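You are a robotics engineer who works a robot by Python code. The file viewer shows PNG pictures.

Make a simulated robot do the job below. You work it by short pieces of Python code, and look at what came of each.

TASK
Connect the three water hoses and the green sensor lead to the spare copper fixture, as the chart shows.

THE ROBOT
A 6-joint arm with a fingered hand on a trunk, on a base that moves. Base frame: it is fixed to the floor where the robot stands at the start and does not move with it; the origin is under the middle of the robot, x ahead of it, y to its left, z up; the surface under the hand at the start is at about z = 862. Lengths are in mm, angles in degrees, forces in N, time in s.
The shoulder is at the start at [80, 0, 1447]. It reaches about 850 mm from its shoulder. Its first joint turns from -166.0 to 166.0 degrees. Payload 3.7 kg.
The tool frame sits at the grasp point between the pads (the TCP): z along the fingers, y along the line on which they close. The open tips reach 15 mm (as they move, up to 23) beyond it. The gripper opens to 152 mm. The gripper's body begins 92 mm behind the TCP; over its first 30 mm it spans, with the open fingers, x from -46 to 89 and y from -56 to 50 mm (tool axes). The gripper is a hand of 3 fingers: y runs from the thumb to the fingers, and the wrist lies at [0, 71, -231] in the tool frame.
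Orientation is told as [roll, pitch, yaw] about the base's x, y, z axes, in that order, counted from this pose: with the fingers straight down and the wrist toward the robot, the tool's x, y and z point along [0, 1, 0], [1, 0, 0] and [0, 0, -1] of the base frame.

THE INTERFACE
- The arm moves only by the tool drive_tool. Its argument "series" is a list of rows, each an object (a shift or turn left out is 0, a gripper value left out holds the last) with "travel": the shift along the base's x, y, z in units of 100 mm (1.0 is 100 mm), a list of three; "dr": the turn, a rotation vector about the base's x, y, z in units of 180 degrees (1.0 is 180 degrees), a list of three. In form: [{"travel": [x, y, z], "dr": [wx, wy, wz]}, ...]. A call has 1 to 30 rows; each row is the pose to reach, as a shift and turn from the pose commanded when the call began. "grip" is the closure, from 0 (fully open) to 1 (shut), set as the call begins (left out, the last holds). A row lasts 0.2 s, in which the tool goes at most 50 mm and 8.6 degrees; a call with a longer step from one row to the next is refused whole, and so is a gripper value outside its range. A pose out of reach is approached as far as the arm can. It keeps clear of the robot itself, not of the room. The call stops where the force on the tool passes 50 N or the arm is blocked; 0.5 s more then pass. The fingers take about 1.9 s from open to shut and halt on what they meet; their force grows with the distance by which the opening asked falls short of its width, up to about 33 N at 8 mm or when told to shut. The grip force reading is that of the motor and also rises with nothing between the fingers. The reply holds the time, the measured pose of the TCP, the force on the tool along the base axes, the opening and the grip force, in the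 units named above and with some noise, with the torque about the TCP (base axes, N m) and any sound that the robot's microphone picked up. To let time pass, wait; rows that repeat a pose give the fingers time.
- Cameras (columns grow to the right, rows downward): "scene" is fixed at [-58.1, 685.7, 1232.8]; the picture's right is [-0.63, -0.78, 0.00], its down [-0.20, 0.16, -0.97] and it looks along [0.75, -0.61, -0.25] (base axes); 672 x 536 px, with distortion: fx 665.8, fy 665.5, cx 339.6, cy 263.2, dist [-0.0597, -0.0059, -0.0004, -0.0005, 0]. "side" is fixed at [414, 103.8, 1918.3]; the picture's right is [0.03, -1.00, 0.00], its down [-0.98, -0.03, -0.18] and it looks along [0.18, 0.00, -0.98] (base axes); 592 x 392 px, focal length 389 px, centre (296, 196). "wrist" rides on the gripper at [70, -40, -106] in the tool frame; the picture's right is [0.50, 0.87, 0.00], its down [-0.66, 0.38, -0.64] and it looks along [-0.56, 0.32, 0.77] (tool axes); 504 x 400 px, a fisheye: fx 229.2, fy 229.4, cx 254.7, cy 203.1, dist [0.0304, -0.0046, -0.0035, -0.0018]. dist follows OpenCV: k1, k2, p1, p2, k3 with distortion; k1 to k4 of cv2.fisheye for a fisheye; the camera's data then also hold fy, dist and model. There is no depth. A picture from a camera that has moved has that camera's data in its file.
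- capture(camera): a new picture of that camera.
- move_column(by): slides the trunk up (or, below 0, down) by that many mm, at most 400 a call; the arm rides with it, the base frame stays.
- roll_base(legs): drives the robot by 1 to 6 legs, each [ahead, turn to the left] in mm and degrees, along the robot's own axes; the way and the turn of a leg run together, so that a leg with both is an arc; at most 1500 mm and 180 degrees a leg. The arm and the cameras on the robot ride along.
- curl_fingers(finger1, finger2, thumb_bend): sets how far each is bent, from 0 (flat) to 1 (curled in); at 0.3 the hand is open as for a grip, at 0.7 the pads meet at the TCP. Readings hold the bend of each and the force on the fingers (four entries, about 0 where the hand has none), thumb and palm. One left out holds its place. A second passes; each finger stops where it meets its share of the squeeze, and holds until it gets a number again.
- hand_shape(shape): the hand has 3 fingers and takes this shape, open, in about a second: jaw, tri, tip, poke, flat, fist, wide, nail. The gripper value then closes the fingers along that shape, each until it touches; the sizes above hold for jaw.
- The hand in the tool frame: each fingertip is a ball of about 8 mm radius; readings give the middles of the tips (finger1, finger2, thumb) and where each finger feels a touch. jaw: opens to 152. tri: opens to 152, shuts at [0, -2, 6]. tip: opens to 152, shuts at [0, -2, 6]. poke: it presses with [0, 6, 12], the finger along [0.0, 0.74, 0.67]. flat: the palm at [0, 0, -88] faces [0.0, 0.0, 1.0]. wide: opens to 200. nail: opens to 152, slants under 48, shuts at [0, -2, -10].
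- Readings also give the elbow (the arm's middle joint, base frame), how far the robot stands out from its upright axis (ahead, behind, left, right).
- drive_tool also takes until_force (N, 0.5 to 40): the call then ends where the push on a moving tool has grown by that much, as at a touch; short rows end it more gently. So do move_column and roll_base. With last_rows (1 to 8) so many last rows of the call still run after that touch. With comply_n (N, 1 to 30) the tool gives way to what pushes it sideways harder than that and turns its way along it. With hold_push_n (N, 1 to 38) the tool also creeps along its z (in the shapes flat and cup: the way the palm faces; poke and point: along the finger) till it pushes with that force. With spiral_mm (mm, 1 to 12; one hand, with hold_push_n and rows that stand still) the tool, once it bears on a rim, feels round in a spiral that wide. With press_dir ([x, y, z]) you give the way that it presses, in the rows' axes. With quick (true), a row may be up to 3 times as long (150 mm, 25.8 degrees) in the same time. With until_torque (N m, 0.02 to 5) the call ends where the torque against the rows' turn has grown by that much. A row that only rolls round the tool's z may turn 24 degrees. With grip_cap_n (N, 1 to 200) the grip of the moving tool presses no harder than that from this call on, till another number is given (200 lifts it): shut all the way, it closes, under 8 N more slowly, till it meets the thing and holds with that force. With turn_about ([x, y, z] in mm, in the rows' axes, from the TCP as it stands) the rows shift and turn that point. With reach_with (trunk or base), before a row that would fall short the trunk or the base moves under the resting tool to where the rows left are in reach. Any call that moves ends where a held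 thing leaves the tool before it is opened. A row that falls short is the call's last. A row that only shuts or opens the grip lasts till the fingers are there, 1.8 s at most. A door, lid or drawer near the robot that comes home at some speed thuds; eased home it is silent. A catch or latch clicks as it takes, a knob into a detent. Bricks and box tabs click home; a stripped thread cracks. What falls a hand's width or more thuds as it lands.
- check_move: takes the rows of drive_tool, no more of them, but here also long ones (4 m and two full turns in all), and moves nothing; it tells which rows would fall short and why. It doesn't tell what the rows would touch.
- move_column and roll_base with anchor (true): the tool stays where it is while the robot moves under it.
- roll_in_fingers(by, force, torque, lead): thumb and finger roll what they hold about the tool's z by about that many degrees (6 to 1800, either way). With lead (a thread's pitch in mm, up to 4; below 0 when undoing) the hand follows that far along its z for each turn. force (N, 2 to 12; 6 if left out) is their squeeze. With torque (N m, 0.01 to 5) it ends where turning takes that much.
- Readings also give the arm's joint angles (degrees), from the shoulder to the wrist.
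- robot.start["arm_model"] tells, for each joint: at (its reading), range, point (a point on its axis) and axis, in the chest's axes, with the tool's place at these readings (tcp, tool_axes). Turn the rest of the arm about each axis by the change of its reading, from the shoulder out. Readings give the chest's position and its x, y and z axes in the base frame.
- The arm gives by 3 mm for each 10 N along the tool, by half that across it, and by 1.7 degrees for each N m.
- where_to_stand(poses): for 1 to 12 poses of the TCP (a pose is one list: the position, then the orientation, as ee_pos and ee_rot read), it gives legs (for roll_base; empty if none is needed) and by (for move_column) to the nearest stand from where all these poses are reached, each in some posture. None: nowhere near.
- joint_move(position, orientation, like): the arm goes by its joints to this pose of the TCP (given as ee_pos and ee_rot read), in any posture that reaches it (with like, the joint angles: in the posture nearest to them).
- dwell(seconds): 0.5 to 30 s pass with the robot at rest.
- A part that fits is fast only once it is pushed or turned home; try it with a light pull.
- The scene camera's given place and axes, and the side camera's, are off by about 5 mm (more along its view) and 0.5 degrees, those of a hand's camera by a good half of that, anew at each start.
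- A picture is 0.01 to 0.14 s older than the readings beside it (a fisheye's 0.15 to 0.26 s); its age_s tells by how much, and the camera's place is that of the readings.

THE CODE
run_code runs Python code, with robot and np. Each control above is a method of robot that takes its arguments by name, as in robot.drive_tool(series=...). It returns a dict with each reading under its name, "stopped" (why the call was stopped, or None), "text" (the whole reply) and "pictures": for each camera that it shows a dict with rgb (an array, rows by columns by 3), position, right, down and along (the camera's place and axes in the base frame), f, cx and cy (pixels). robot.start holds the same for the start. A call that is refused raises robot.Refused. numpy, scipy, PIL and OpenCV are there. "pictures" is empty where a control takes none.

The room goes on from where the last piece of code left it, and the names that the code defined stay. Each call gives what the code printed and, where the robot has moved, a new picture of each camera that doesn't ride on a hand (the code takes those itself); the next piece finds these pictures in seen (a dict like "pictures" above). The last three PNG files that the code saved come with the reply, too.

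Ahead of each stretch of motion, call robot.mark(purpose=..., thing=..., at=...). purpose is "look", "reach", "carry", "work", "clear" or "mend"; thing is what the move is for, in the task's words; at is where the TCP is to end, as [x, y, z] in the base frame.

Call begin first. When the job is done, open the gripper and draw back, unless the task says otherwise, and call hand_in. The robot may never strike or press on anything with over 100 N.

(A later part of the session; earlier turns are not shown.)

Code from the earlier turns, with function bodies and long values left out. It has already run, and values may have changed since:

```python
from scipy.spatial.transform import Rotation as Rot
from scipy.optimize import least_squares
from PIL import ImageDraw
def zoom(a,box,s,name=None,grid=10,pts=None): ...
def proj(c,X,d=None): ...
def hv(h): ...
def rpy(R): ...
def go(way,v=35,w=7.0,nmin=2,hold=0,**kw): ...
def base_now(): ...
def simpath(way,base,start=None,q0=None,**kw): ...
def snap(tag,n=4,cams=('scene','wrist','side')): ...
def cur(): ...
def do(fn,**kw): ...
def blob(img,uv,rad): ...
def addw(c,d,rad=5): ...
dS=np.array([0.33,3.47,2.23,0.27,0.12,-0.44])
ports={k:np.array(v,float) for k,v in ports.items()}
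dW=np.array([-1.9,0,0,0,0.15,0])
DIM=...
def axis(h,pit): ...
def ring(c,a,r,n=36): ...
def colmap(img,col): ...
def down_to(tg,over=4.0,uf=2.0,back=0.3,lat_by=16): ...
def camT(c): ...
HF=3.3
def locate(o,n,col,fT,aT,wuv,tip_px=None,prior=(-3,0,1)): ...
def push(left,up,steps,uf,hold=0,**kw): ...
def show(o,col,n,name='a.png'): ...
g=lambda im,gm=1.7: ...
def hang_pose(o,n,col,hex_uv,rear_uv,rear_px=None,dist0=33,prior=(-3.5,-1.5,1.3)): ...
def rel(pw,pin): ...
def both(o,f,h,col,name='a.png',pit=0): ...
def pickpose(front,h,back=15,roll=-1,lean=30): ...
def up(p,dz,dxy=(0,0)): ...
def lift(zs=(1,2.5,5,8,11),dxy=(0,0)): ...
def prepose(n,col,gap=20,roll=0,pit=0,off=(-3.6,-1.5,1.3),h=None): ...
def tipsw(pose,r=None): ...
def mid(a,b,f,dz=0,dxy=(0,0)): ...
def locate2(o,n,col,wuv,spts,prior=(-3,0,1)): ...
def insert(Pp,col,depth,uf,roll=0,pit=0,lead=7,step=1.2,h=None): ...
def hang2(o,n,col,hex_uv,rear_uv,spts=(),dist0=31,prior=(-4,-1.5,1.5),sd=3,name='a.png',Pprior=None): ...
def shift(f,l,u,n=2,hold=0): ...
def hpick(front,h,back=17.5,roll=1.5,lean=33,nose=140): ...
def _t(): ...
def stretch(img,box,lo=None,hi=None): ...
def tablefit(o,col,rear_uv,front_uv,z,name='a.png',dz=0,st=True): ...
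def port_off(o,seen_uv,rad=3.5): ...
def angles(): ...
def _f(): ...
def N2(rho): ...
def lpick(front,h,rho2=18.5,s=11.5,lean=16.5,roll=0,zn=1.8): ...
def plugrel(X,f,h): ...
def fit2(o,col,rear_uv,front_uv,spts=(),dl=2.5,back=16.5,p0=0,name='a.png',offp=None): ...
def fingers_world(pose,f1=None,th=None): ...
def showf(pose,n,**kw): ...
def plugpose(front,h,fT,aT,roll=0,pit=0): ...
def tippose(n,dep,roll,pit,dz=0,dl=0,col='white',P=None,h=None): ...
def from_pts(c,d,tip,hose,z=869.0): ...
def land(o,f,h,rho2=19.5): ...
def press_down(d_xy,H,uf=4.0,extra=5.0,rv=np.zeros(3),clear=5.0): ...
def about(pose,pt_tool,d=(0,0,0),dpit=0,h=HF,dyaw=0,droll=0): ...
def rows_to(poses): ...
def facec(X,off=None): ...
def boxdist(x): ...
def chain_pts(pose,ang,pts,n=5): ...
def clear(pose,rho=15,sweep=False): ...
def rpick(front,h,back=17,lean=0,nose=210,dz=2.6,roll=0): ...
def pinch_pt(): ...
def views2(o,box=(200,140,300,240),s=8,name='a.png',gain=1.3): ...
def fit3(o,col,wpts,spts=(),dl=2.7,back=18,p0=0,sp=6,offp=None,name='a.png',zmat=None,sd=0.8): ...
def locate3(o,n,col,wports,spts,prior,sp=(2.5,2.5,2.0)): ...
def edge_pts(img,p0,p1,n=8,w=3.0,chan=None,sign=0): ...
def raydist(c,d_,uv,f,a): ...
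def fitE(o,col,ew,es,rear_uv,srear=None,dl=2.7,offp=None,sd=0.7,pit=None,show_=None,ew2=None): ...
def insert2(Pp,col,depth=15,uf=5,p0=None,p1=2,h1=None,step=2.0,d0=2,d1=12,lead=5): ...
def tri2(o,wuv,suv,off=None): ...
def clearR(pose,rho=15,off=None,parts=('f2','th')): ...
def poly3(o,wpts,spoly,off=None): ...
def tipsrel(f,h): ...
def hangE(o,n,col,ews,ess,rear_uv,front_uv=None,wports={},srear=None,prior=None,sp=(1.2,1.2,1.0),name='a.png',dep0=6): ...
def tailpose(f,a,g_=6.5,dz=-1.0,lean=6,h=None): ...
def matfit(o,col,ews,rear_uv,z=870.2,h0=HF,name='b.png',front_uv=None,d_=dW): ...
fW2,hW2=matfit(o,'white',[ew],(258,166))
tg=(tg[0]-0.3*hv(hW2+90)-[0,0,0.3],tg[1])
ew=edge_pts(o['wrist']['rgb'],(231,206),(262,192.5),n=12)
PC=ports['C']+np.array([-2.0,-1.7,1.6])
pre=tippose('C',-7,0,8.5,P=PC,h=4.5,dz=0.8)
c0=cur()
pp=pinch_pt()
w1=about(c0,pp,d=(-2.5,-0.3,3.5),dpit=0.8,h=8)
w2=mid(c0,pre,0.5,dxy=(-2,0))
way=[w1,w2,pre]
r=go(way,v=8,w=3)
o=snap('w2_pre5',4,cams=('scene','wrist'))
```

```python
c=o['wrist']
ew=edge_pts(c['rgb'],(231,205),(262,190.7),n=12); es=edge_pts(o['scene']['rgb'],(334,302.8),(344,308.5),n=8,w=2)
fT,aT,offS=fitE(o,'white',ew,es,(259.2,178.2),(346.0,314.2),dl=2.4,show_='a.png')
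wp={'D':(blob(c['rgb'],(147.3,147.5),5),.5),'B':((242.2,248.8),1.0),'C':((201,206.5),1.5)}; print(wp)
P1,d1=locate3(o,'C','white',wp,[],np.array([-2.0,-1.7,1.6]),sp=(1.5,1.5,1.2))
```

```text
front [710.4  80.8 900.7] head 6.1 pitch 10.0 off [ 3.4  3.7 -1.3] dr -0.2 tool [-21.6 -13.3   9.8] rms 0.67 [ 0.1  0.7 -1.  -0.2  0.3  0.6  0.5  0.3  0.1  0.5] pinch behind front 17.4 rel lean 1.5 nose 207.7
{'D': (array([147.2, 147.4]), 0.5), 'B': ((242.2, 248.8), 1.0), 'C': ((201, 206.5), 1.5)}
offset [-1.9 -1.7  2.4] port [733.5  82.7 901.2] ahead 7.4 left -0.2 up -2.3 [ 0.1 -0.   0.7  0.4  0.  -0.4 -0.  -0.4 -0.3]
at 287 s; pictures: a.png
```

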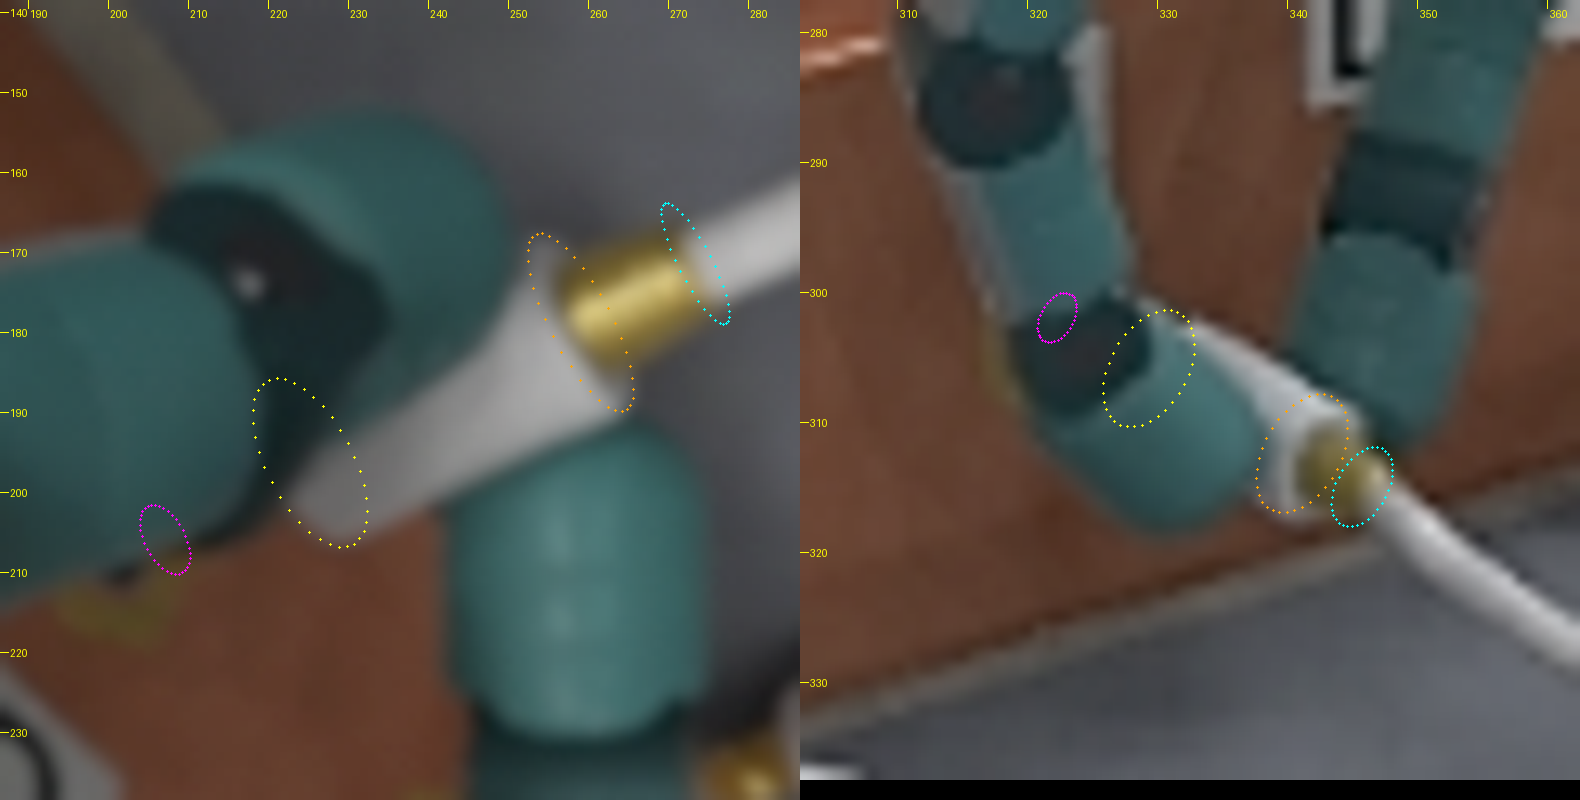

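```python
PC=P1+[0,0,0.7]
robot.mark(purpose='work',thing='white hose plug into port C',at=(cur()[0]+hv(HF)*13+[0,0,-1]).round(0).tolist())
r=insert2(PC,'white',depth=10,uf=3.5,p1=8,h1=4.5,step=1.8,d0=0,d1=5,lead=4.3)
o=snap('w2_in6',2,cams=('scene','wrist'))
views2(o,box=(135,135,300,265),s=6)
```

```text
stopped: stopped in row 9: the force on the tool changed by as much as was asked; the commanded pose now lies on the row's line, as far along as the tool got | time=289.2 ee_pos=[697.5, 81.7, 904.3] ee_rot=[-8.3, 5.0, 121.4] contact_force=[-0.6, 0.0, 0.4] moment=[-0.01, -0.01, 0.03] bend=[0.0, 0.66, 0.67] finger forces=[0.0, 4.3, 0.1, 0.1, 4.1, 0.0] fingertips=[[99.3, 56.9, -13.4], [-14.6, 7.4, 6.3], [-0.5, -13.6, 6.0]] joint angles=[18.5, 9.7, 0.0, 83.2, -42.3, -75.0, -98.1] robot x, y, heading=[216.9, 0.7, 34.7] chest position=[214.4, -1.7, 1478.2]
  >> touch: [-, [-11.4, 3.4, 8.7], [-2.9, -8.1, 8.0]]
  >> joints allow a turn about the tool's z of: [90.0, -60.0]
  >> stopped in row 9: the force on the tool changed by as much as was asked; the commanded pose now lies on the row's line, as far along as the tool got
  tcp [696.7  81.7 903.3] [ -8.3   4.6 121.9]
tip depth 5.7 left 0.4 up -1.8
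at 289 s; pictures: scene, side, a.png
```

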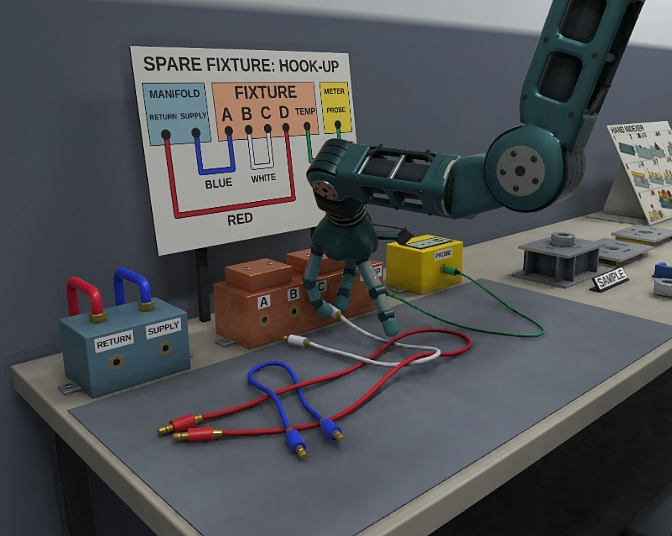

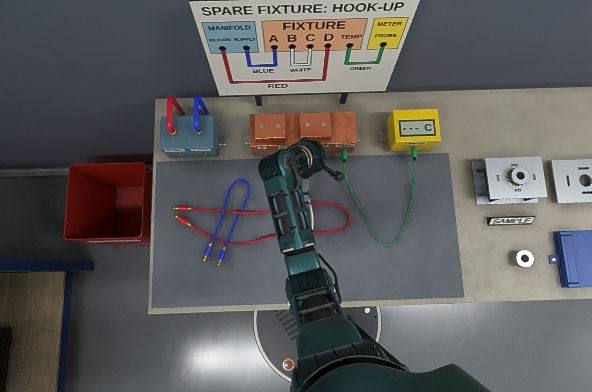

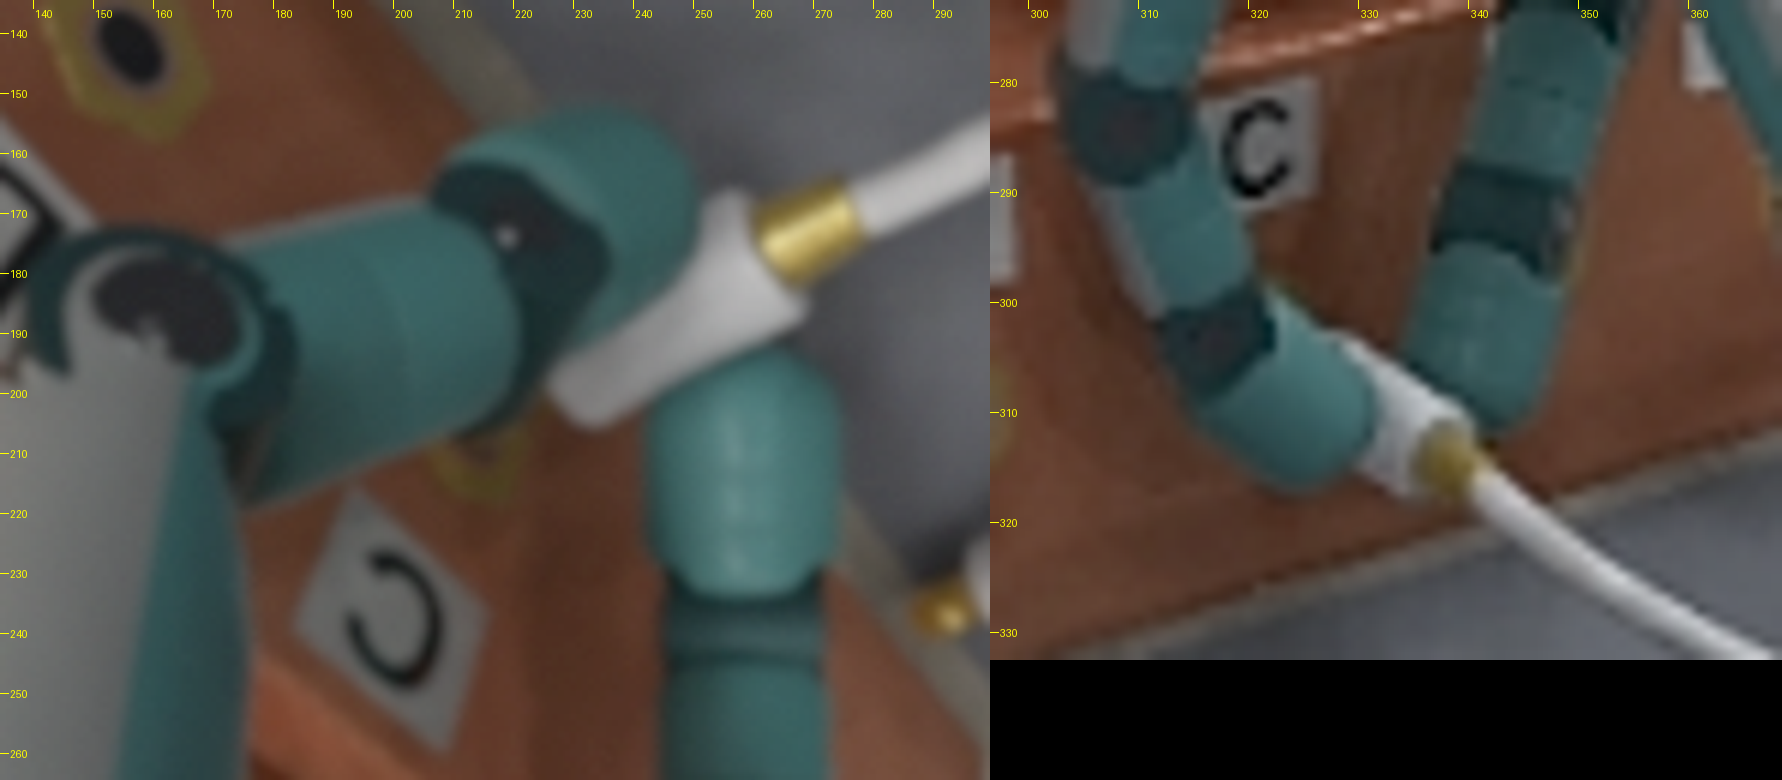

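```python
o=snap('w2_in6b',8,cams=('scene','wrist')); c=o['wrist']
ews=[edge_pts(c['rgb'],(236,204.5),(266,189),n=10)]
ess=[edge_pts(o['scene']['rgb'],(329,303),(337.5,308),n=7,w=2)]
fH,aH,d1,dep=hangE(o,'C','white',ews,ess,(262.7,176.5),None,{'D':(blob(c['rgb'],(156.3,142),5),.6)},(340.3,314.5),prior=d1)
a=zoom((255*(c['rgb']/255.)**(1/1.8)).astype(np.uint8),(195,185,240,225),22,grid=5); dr=ImageDraw.Draw(a)
for rr in (3.8,9.7):
    for p in (proj(c,ring(ports['C']+d1,hv(HF),rr),dW)-[194.5,184.5])*22: dr.ellipse([p[0]-2,p[1]-2,p[0]+2,p[1]+2],fill='yellow')
a.save('b.png')
```

```text
offset [-2.  -1.   2.2] head 5.0 pitch 10.8 depth 3.3 mouth [-0.1 -0.4] scene bias [ 1.8  2.1 -0. ] dr -0.2 rms 0.73 front [720.9  82.2 898.2]
at 289 s; pictures: a.png, b.png
```

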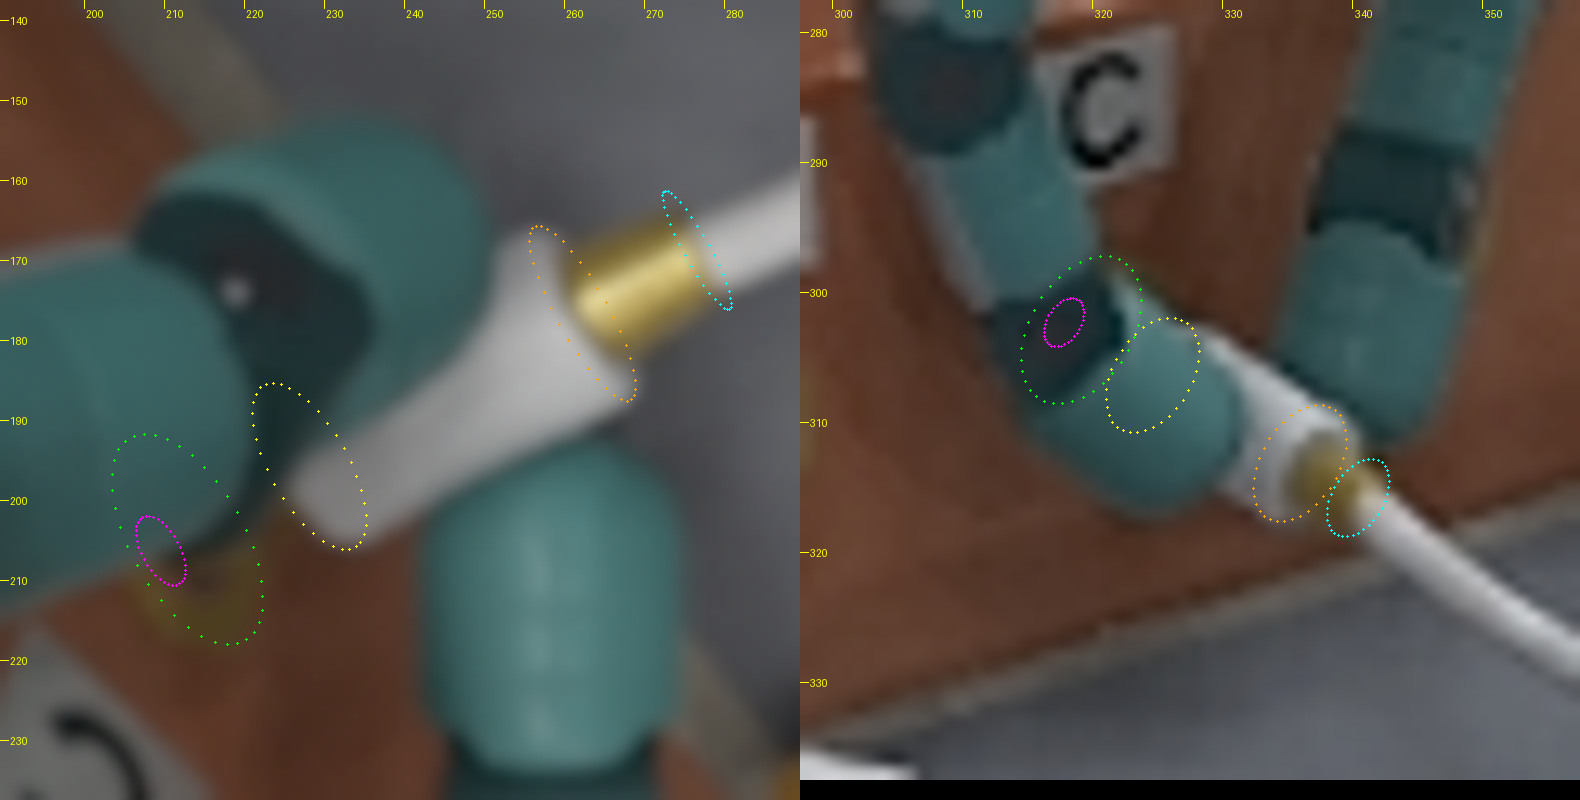

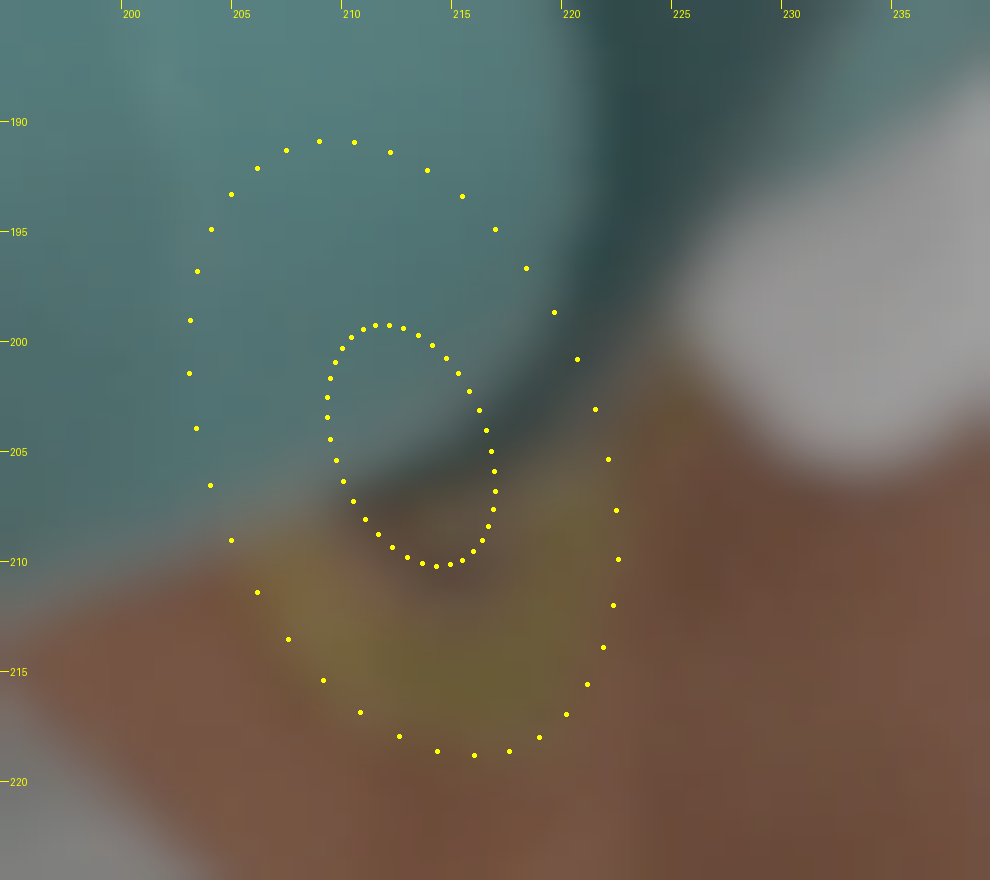

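```python
robot.mark(purpose='reach',thing='white hose plug (its ferrule)',at=[683,80,898])
r=do('curl_fingers',finger2=0.635,thumb_bend=0.635)
o=snap('w2_hang6',6,cams=('scene','wrist'))
views2(o,box=(135,135,300,265),s=6)
```

```text
stopped: None | time=290.3 ee_pos=[697.5, 81.9, 904.4] ee_rot=[-8.3, 5.0, 121.4] contact_force=[-0.2, 0.0, 0.2] mean force=[0.13, 0.12, -0.04] moment=[0.03, 0.01, 0.02] bend=[0.0, 0.63, 0.64] finger forces=[0.0, 0.0, 0.1, 0.0, 0.1, 0.0] fingertips=[[99.3, 56.9, -13.4], [-18.7, 10.9, 6.6], [0.5, -21.8, 7.3]] joint angles=[18.5, 9.8, 0.0, 83.2, -42.3, -75.1, -98.0] robot x, y, heading=[216.9, 0.7, 34.7] chest position=[214.4, -1.7, 1478.2]
  tcp [696.7  81.8 903.4] [ -8.4   4.6 121.9]
at 290 s; pictures: scene, side, a.png
```

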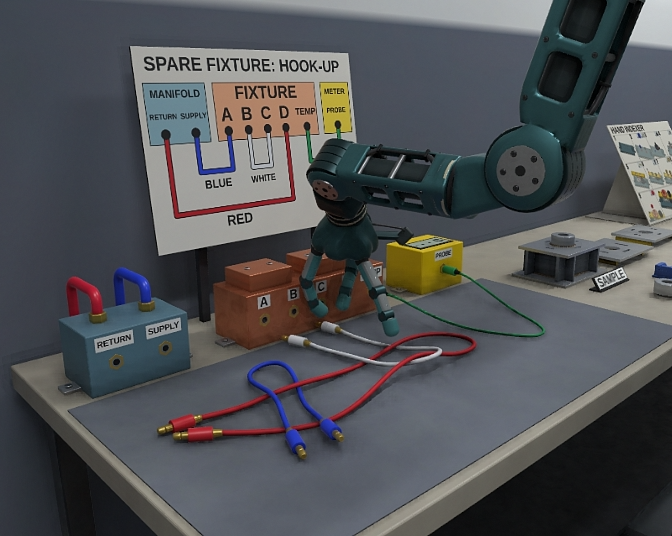

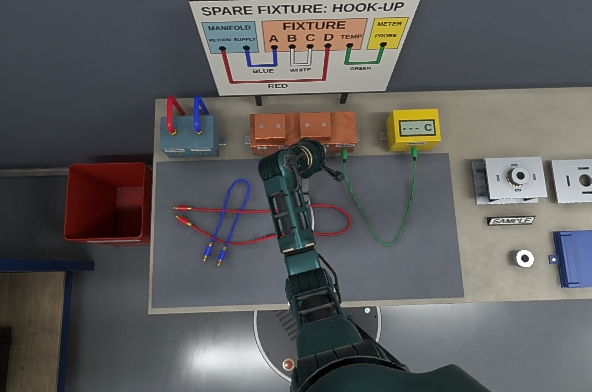

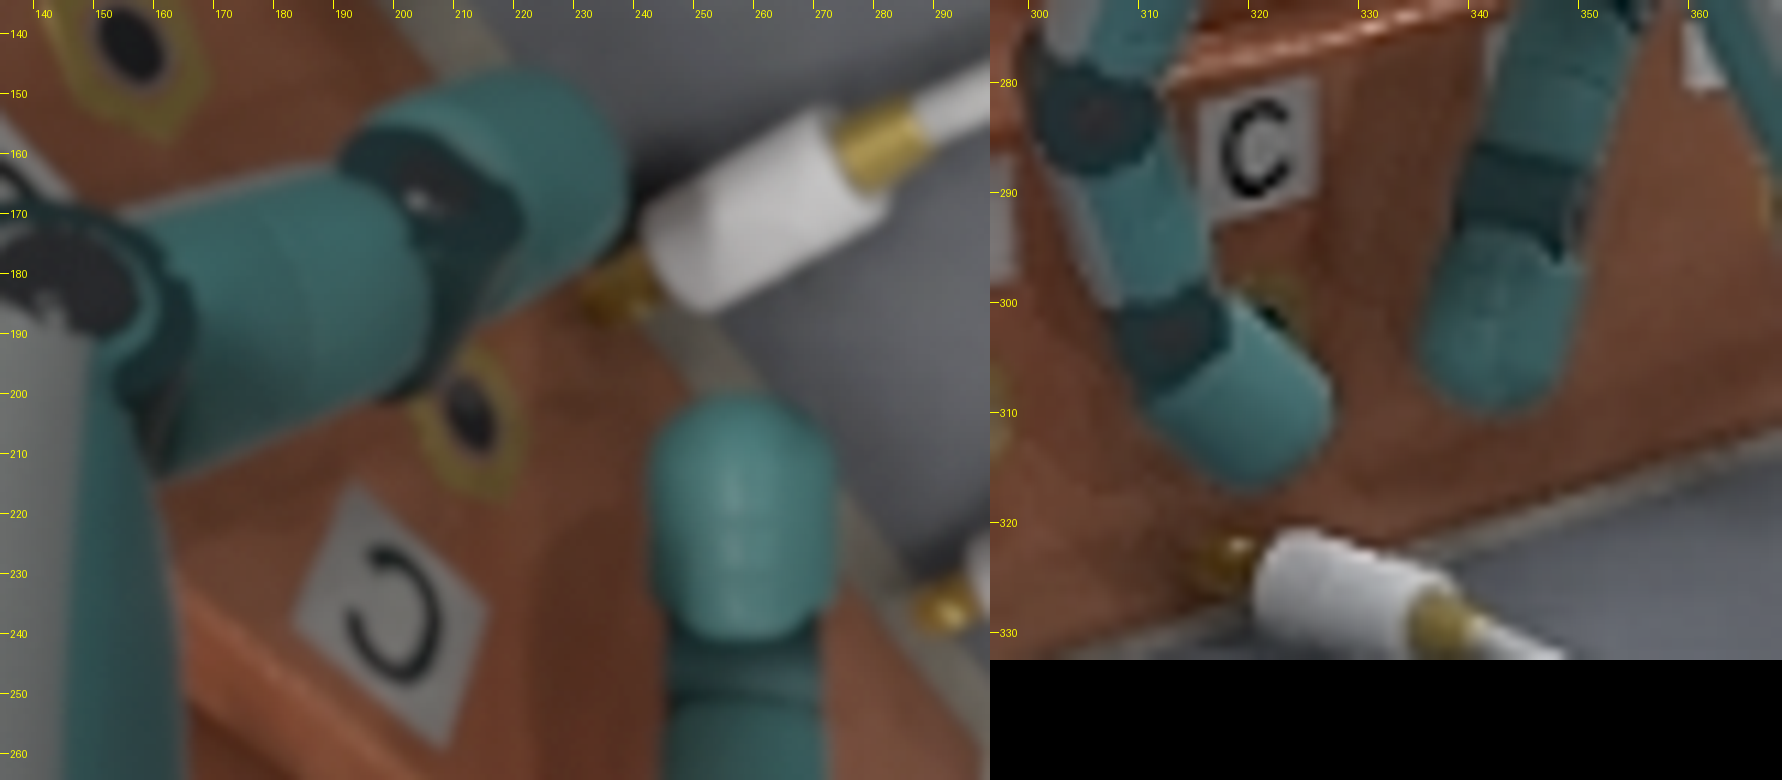

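```python
c=o['wrist']
ews=[edge_pts(c['rgb'],(255,185.3),(278,172.5),n=10),edge_pts(c['rgb'],(255,161),(268,153.8),n=6)]
fW2,hW2=matfit(o,'white',ews,(276.3,161.3),front_uv=(248,177),z=870.6)
d=port_off(o,{'C':(213,203.8),'D':(156.3,142)},rad=5)
def pitch_scene(o,col,ess,f,h,off):
    D=DIM[col]
    def res(q):
        a=axis(h,q[0]); ff=f-off+[0,0,q[1]]-hv(h)*13+a*13
        return np.array([(raydist(o['scene'],dS,u,ff,a)-D['r']-q[2]) for e in ess for u in e]+[q[2]*.3])
    s=least_squares(res,[0,0,0]); return s.x.round(2)
eu=edge_pts(o['scene']['rgb'],(326.5,320.8),(336,323.8),n=8,w=2); el=edge_pts(o['scene']['rgb'],(324,330),(332,332.7),n=8,w=2)
print(pitch_scene(o,'white',[eu],fW2,hW2,d),pitch_scene(o,'white',[el],fW2,hW2,d),pitch_scene(o,'white',[eu,el],fW2,hW2,d),np.polyfit(eu[:,0],eu[:,1],1)[0],np.polyfit(el[:,0],el[:,1],1)[0])
```

```text
front [716.7  91.6 870.6] heading 11.1 dr -0.0 rms 0.28 face coords [-16.2 -44.2 -30.2]
offset [-2.4 -0.9  2.8] [ 0.5 -0.6 -0.5  0.5 -0.4 -0.2  0.5]
[ 1.6 -0.1 -0. ] [-0.1  1.1  0. ] [ 0.9  0.5 -0.5] 0.3165922591615195 0.2902313312869223
at 290 s; pictures: b.png
```

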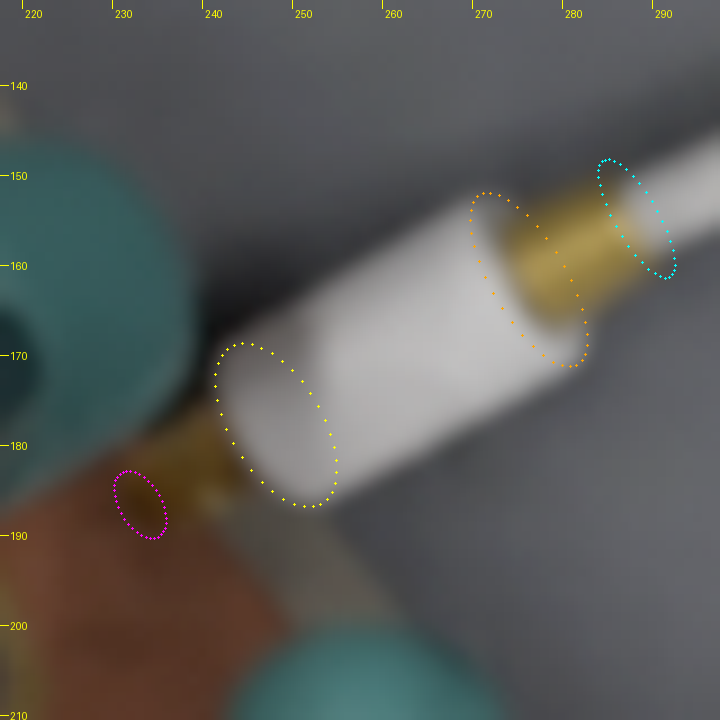

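```python
def down2(tg,over=4.5,uf=1.6,back=1.5,lat_by=17,fast=4.5):
    P0,Rc=cur(); P1_,R1=tg; d_=P1_-P0; rv=Rot.from_matrix(R1@Rc.T).as_rotvec(); H=-d_[2]
    n=max(2,int(np.ceil((H-2.5)/fast)))
    zs=list(np.linspace(0,H-2.5,n+1)[1:])+list(np.arange(H-1.3,H+over+.01,.9)); rows=[]
    for z in zs:
        f=min(1,z/max(H-lat_by,zs[0]*2)); f=np.sin(f*np.pi/2); rows.append({'travel':[d_[0]*f/100,d_[1]*f/100,-z/100],'dr':(rv*f/np.pi).tolist()})
    rows.append({'travel':[d_[0]/100,d_[1]/100,-(zs[-1]-back)/100],'dr':(rv/np.pi).tolist()})
    return do('drive_tool',series=rows,until_force=uf,last_rows=1)
tg=rpick(fW2,hW2-0.6,back=20.3,lean=3); tg=(tg[0]+0.2*hv(hW2+90)-[0,0,0.6],tg[1]); print(tg[0]-cur()[0],clearR(tg,22,off=d))
robot.mark(purpose='mend',thing='white hose plug',at=tg[0].round(0).tolist())
r=down2(tg,lat_by=14)
o=snap('w2_down6',4,cams=('scene','wrist'))
views2(o); tipsrel(fW2,hW2)
```

```text
[ -7.5   4.9 -25.2] {'f2': 16.4, 'th': 5.3}
stopped: None | time=293.5 ee_pos=[689.7, 87.7, 878.5] ee_rot=[-2.5, 1.7, 130.0] contact_force=[-0.9, -0.6, 0.0] moment=[0.03, 0.02, 0.02] bend=[0.0, 0.63, 0.63] finger forces=[0.0, 0.1, 0.1, 0.0, 0.0, 0.0] fingertips=[[99.3, 56.9, -13.4], [-17.8, 10.9, 5.7], [0.4, -21.1, 5.5]] joint angles=[19.1, 11.8, 0.0, 76.4, -38.8, -70.6, -106.3] robot x, y, heading=[216.9, 0.7, 34.7] chest position=[214.4, -1.7, 1478.2]
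  >> joints allow a turn about the tool's z of: [300.0, -50.0]
  >> a touch in row 11; it went on from row 14
  tcp [689.3  86.1 879. ] [ -2.5   1.4 130.5]
f1 [576.3  64.6 886.6] [-143.     0.6   16. ]
f2 [696.  106.  873.9] [-17.6  18.1   3.3]
th [702.9  69.8 874.1] [-17.7 -18.7   3.5]
at 294 s; pictures: scene, side, a.png
```

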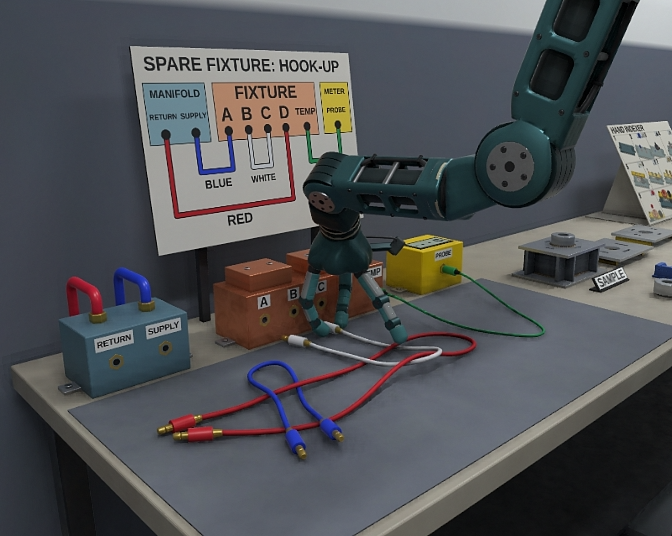

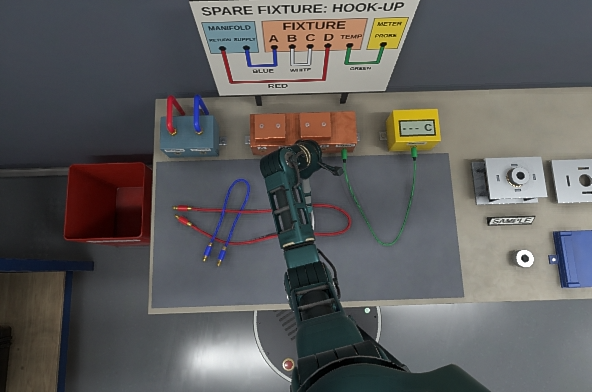

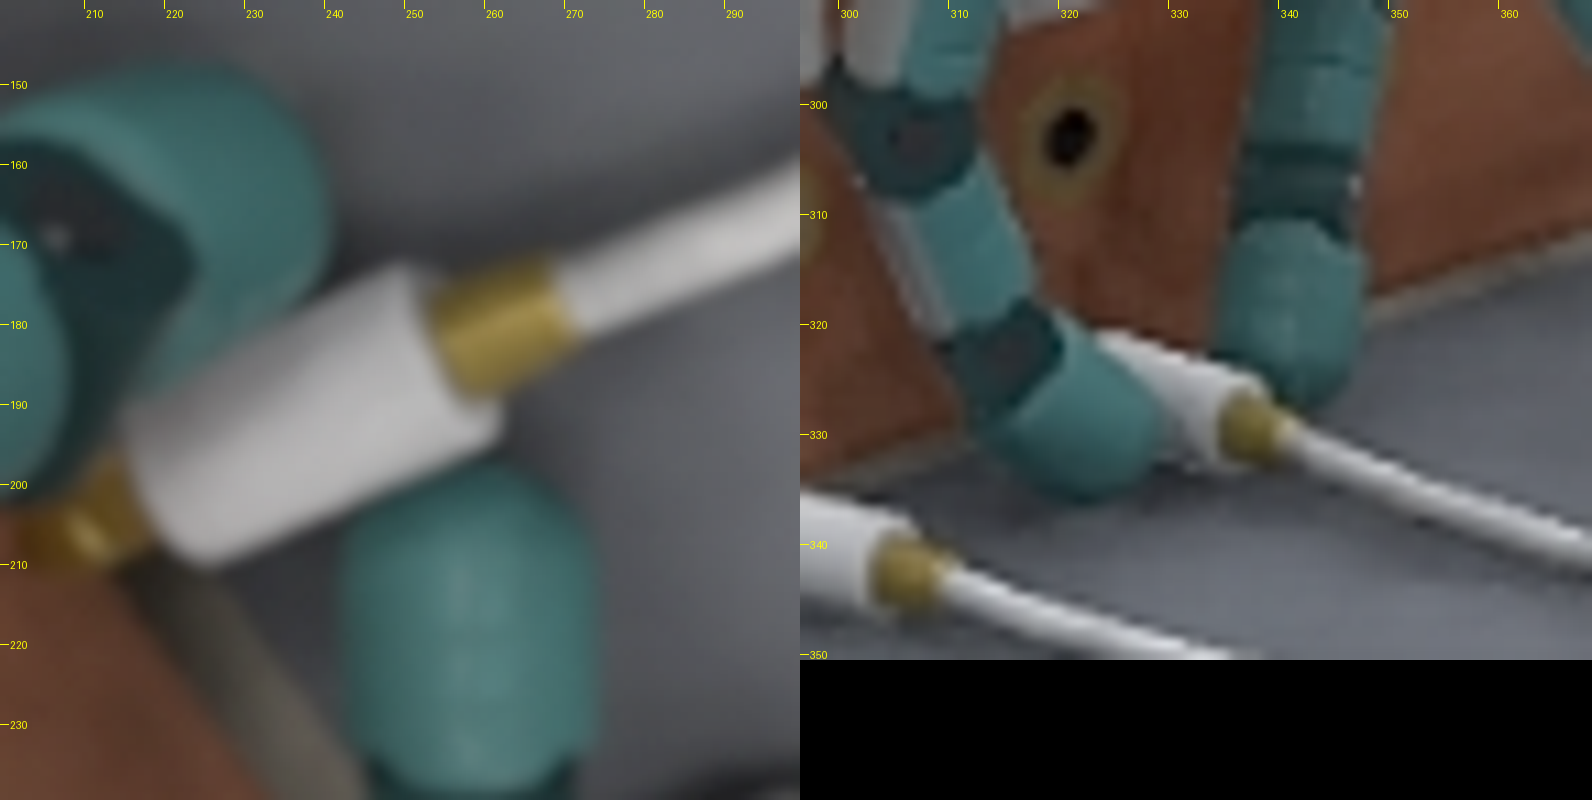

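```python
robot.mark(purpose='reach',thing='white hose plug',at=(cur()[0]+[0.4,0.4,1.0]).round(0).tolist())
r=do('drive_tool',series=[{'travel':[0.004,0.004,0.010]}]*2)
r=do('curl_fingers',finger2=0.676,thumb_bend=0.676)
o=snap('w2_closed6',4,cams=('scene','wrist'))
views2(o); tipsrel(fW2,hW2)
```

```text
stopped: None | time=294.3 ee_pos=[688.4, 89.0, 881.4] ee_rot=[-2.5, 1.7, 130.0] contact_force=[-0.1, -0.3, 0.2] moment=[0.03, -0.03, 0.02] bend=[0.0, 0.63, 0.63] finger forces=[0.0, 0.1, 0.0, 0.1, 0.1, 0.1] fingertips=[[99.3, 56.9, -13.4], [-17.8, 10.9, 5.7], [0.4, -21.1, 5.5]] joint angles=[18.8, 11.8, 0.0, 76.8, -38.7, -71.1, -106.4] robot x, y, heading=[216.9, 0.7, 34.7] chest position=[214.3, -1.7, 1478.2]
  >> joints allow a turn about the tool's z of: [290.0, -50.0]
  tcp [689.   85.9 880.5] [ -2.6   1.4 130.6]
stopped: None | time=295.6 ee_pos=[688.5, 89.1, 881.4] ee_rot=[-2.5, 1.7, 130.0] contact_force=[0.5, -0.2, 1.2] mean force=[0.31, 0.18, 0.53] moment=[0.01, -0.03, -0.01] bend=[0.0, 0.66, 0.66] finger forces=[0.0, 5.9, 0.1, 0.1, 5.4, 0.0] fingertips=[[99.3, 56.9, -13.4], [-12.3, 7.5, 6.9], [0.1, -13.7, 6.3]] joint angles=[18.8, 11.8, 0.0, 76.8, -38.7, -71.1, -106.4] robot x, y, heading=[216.9, 0.7, 34.7] chest position=[214.5, -1.6, 1478.2]
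  >> touch: [-, [-10.0, 3.4, 8.4], [-3.2, -9.2, 7.3]]
  tcp [689.1  86.  880.4] [ -2.6   1.4 130.6]
f1 [576.2  64.4 887.9] [-143.1    0.4   17.3]
f2 [693.9  99.8 873.9] [-20.8  12.4   3.3]
th [698.3  75.6 874.5] [-21.1 -12.1   3.9]
  touch [-20.7   7.7   1.8]
  touch [-20.4  -6.6   2.9]
at 296 s; pictures: scene, side, a.png
```

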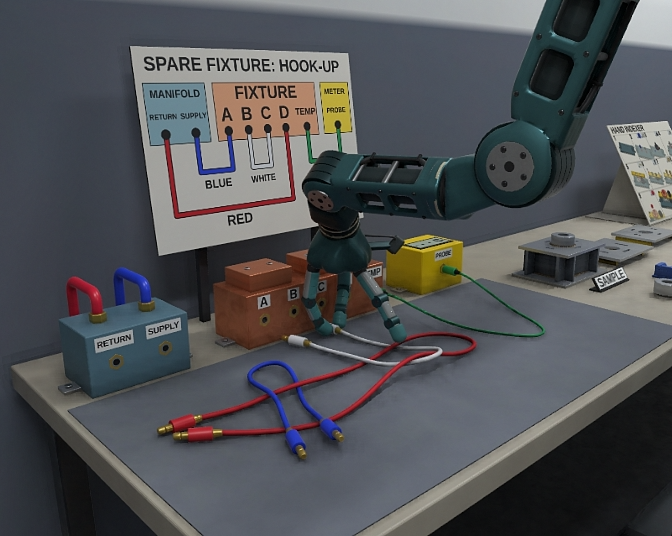

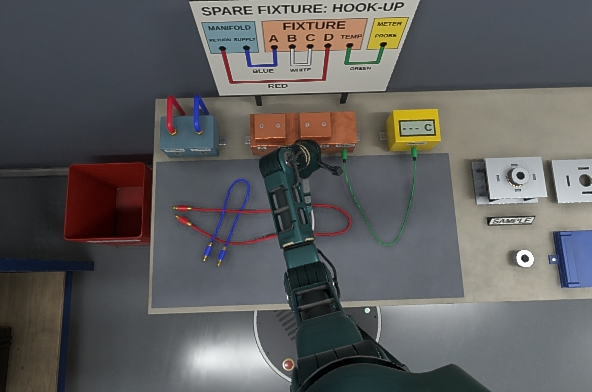

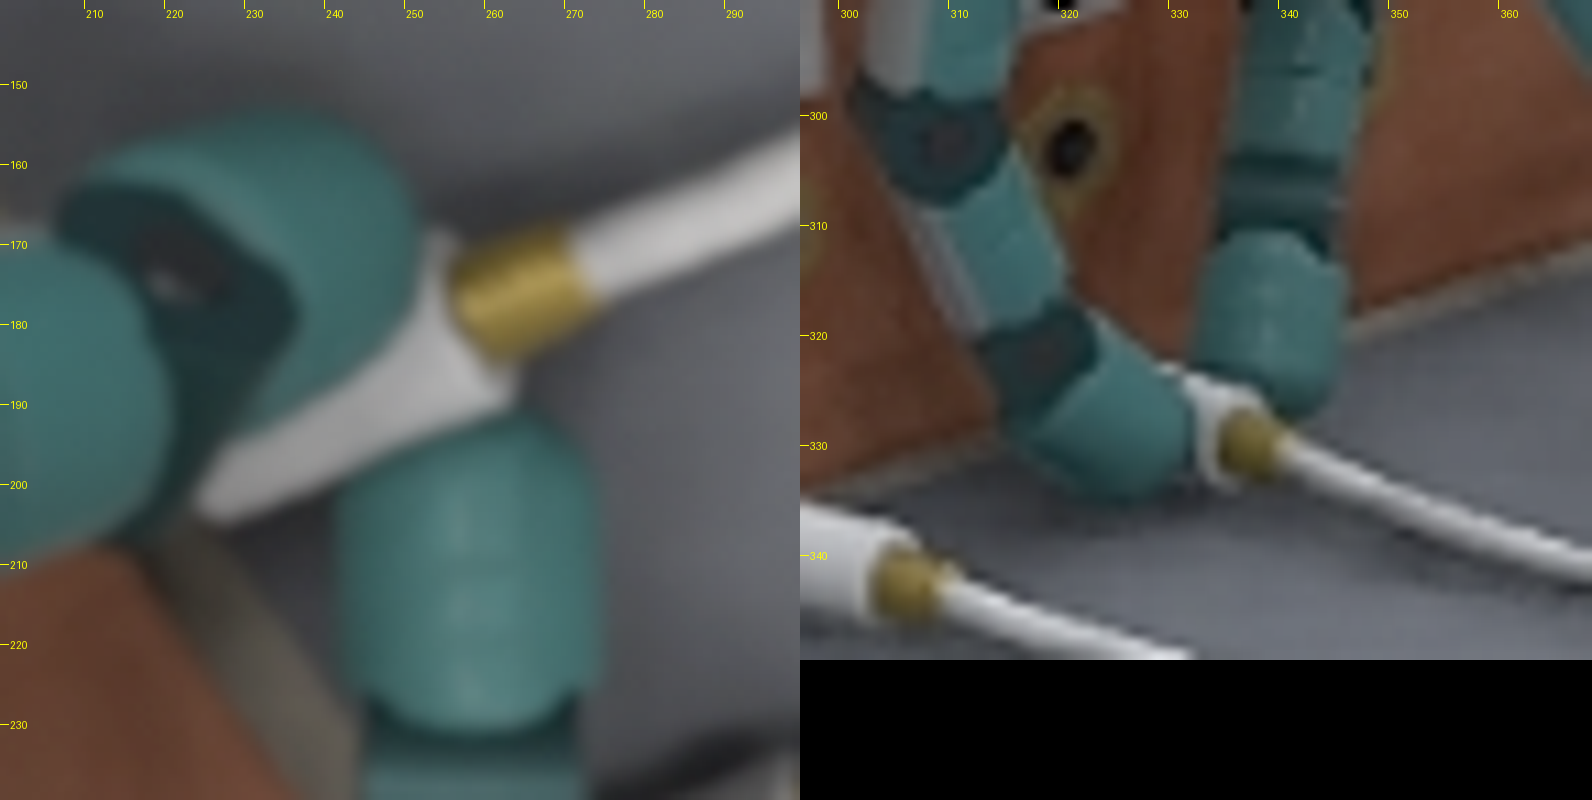

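```python
r=do('curl_fingers',finger2=0.682,thumb_bend=0.682)
o=snap('w2_closed6b',3,cams=('scene','wrist'))
tipsrel(fW2,hW2)
views2(o)
```

```text
stopped: None | time=296.5 ee_pos=[689.4, 88.7, 882.4] ee_rot=[-2.5, 1.9, 130.0] contact_force=[-0.1, -1.8, 1.9] mean force=[0.2, -0.48, 2.41] moment=[-0.02, 0.01, 0.0] bend=[0.0, 0.67, 0.69] finger forces=[0.0, 9.7, 0.1, 0.0, 10.6, 0.0] fingertips=[[99.3, 56.9, -13.4], [-11.4, 6.8, 7.2], [-0.3, -13.7, 6.1]] joint angles=[18.8, 11.8, 0.0, 77.0, -38.8, -71.2, -106.5] robot x, y, heading=[216.8, 0.7, 34.7] chest position=[214.2, -1.7, 1478.2]
  >> touch: [-, [-9.6, 3.5, 8.3], [-1.8, -9.2, 10.0]]
  tcp [689.5  87.1 881.9] [ -2.6   1.6 130.6]
f1 [576.6  65.4 889.2] [-142.6    1.3   18.6]
f2 [694.1  99.8 875. ] [-20.6  12.4   4.4]
th [699.   77.  876.1] [-20.2 -10.9   5.5]
  touch [-20.5   8.6   3.3]
  touch [-20.9  -6.3   1.6]
at 297 s; pictures: scene, side, a.png
```

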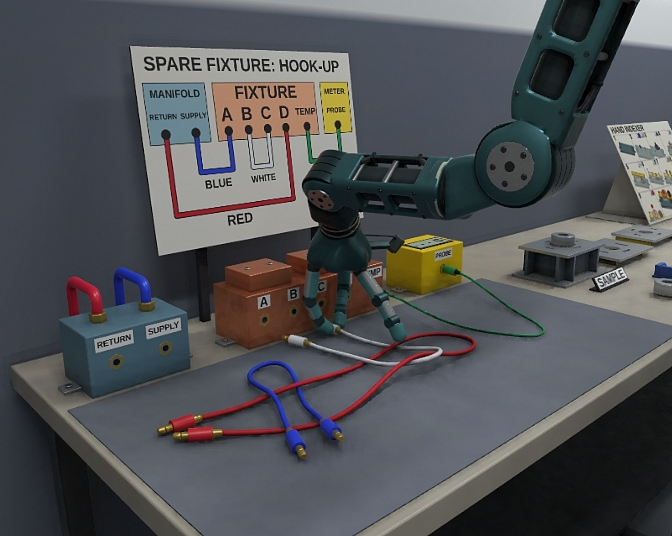

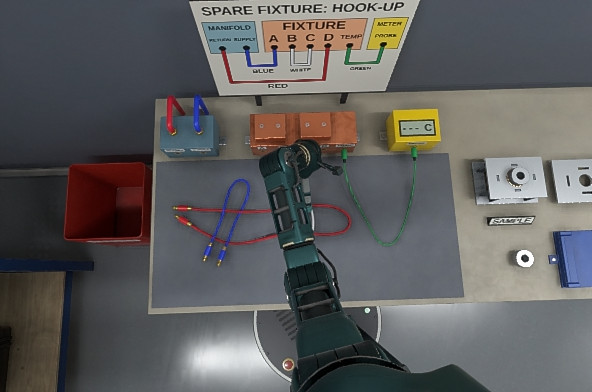

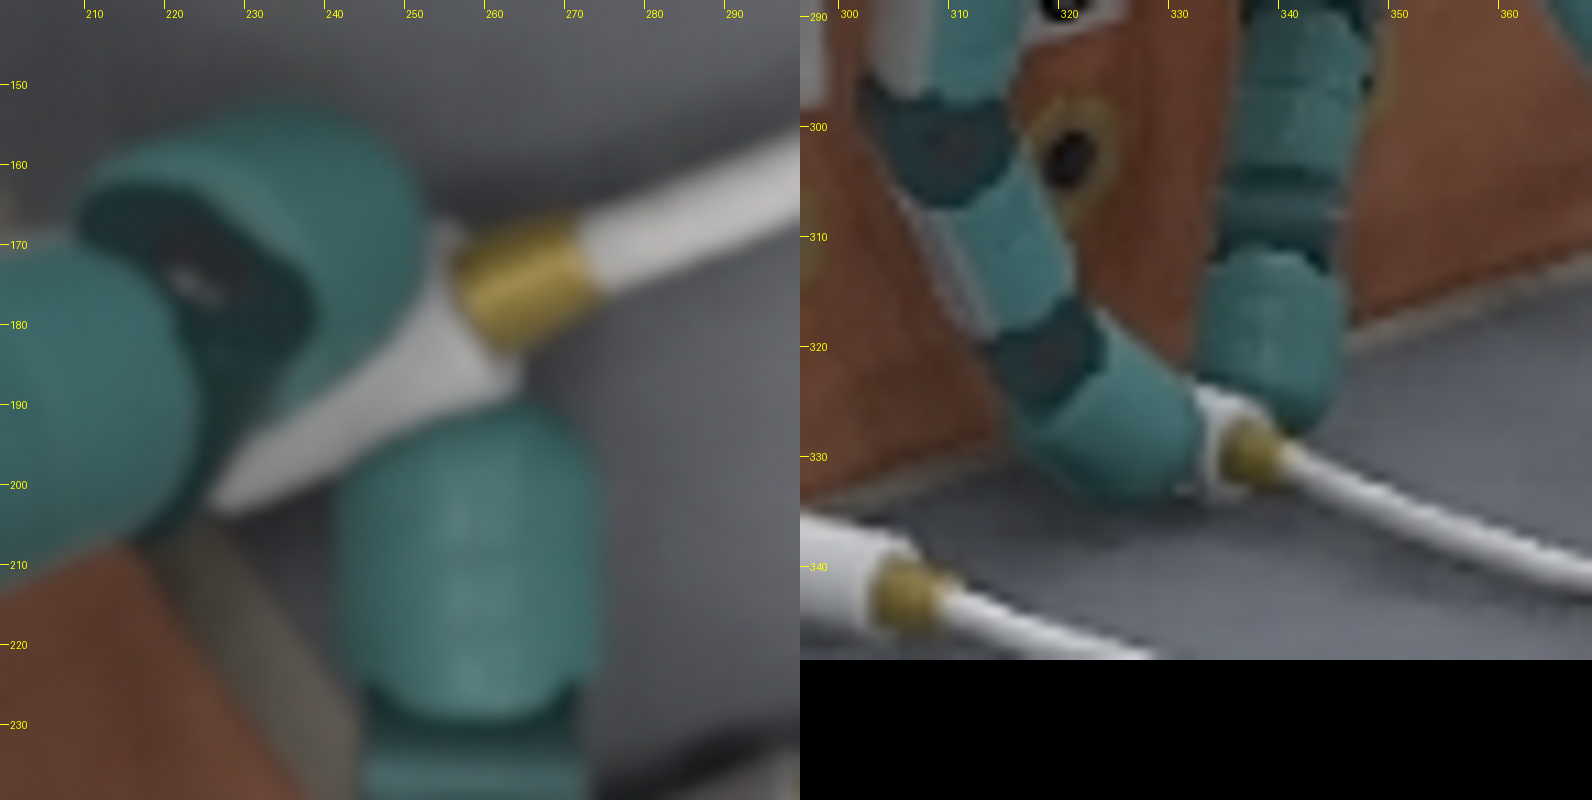

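```python
robot.mark(purpose='mend',thing='white hose plug',at=[689,86,879])
r=do('curl_fingers',finger2=0.64,thumb_bend=0.64)
r=do('drive_tool',series=[{'travel':[0,0,-0.013]}]*2)
print(r.get('touch'))
if max(r['finger forces'])<0.5:
    r=do('curl_fingers',finger2=0.675,thumb_bend=0.675)
o=snap('w2_closed7',4,cams=('scene','wrist'))
views2(o); tipsrel(fW2,hW2)
```

```text
stopped: None | time=297.5 ee_pos=[689.2, 89.8, 880.0] ee_rot=[-2.5, 1.8, 129.9] contact_force=[-0.3, -0.4, -0.4] mean force=[-0.07, 0.01, 0.62] moment=[-0.02, 0.03, 0.02] bend=[0.0, 0.64, 0.63] finger forces=[0.0, 0.0, 0.0, 0.0, 0.1, 0.0] fingertips=[[99.3, 56.9, -13.4], [-17.8, 9.6, 7.3], [-0.6, -20.7, 5.6]] joint angles=[18.8, 11.8, 0.0, 76.8, -38.7, -71.1, -106.4] robot x, y, heading=[216.9, 0.7, 34.7] chest position=[214.3, -1.7, 1478.2]
  tcp [688.5  87.7 881.2] [ -2.6   1.5 130.5]
stopped: None | time=298.0 ee_pos=[690.4, 88.1, 879.2] ee_rot=[-2.5, 1.8, 129.9] contact_force=[-0.5, 0.4, 0.1] moment=[0.02, -0.01, -0.03] bend=[0.0, 0.64, 0.64] finger forces=[0.1, 0.1, 0.0, 0.0, 0.0, 0.1] fingertips=[[99.3, 56.9, -13.4], [-16.5, 9.9, 6.1], [0.0, -20.0, 6.5]] joint angles=[19.0, 11.9, 0.0, 76.2, -38.8, -70.6, -106.3] robot x, y, heading=[216.9, 0.7, 34.7] chest position=[214.4, -1.7, 1478.2]
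  >> joints allow a turn about the tool's z of: [300.0, -50.0]
  tcp [689.   86.7 879.1] [ -2.5   1.4 130.6]
None
stopped: None | time=299.1 ee_pos=[690.7, 88.2, 879.6] ee_rot=[-2.5, 1.8, 129.9] contact_force=[0.9, -0.1, -0.5] mean force=[0.39, 0.13, 0.42] moment=[0.03, -0.01, -0.02] bend=[0.0, 0.66, 0.67] finger forces=[0.0, 7.2, 0.0, 0.0, 7.1, 0.0] fingertips=[[99.3, 56.9, -13.4], [-13.6, 7.4, 7.4], [-0.4, -14.7, 5.9]] joint angles=[19.0, 11.9, 0.0, 76.3, -38.8, -70.6, -106.3] robot x, y, heading=[216.9, 0.7, 34.7] chest position=[214.4, -1.6, 1478.2]
  >> touch: [-, [-9.3, 3.7, 7.9], [-3.2, -10.1, 8.6]]
  tcp [689.3  86.8 879.5] [ -2.6   1.5 130.6]
f1 [576.4  65.1 886.9] [-142.8    1.1   16.3]
f2 [695.2 101.3 872.5] [-19.2  13.7   1.9]
th [699.5  75.9 874. ] [-19.9 -12.1   3.4]
  touch [-21.1   8.3   1.3]
  touch [-19.6  -6.7   0.7]
at 299 s; pictures: scene, side, a.png
```

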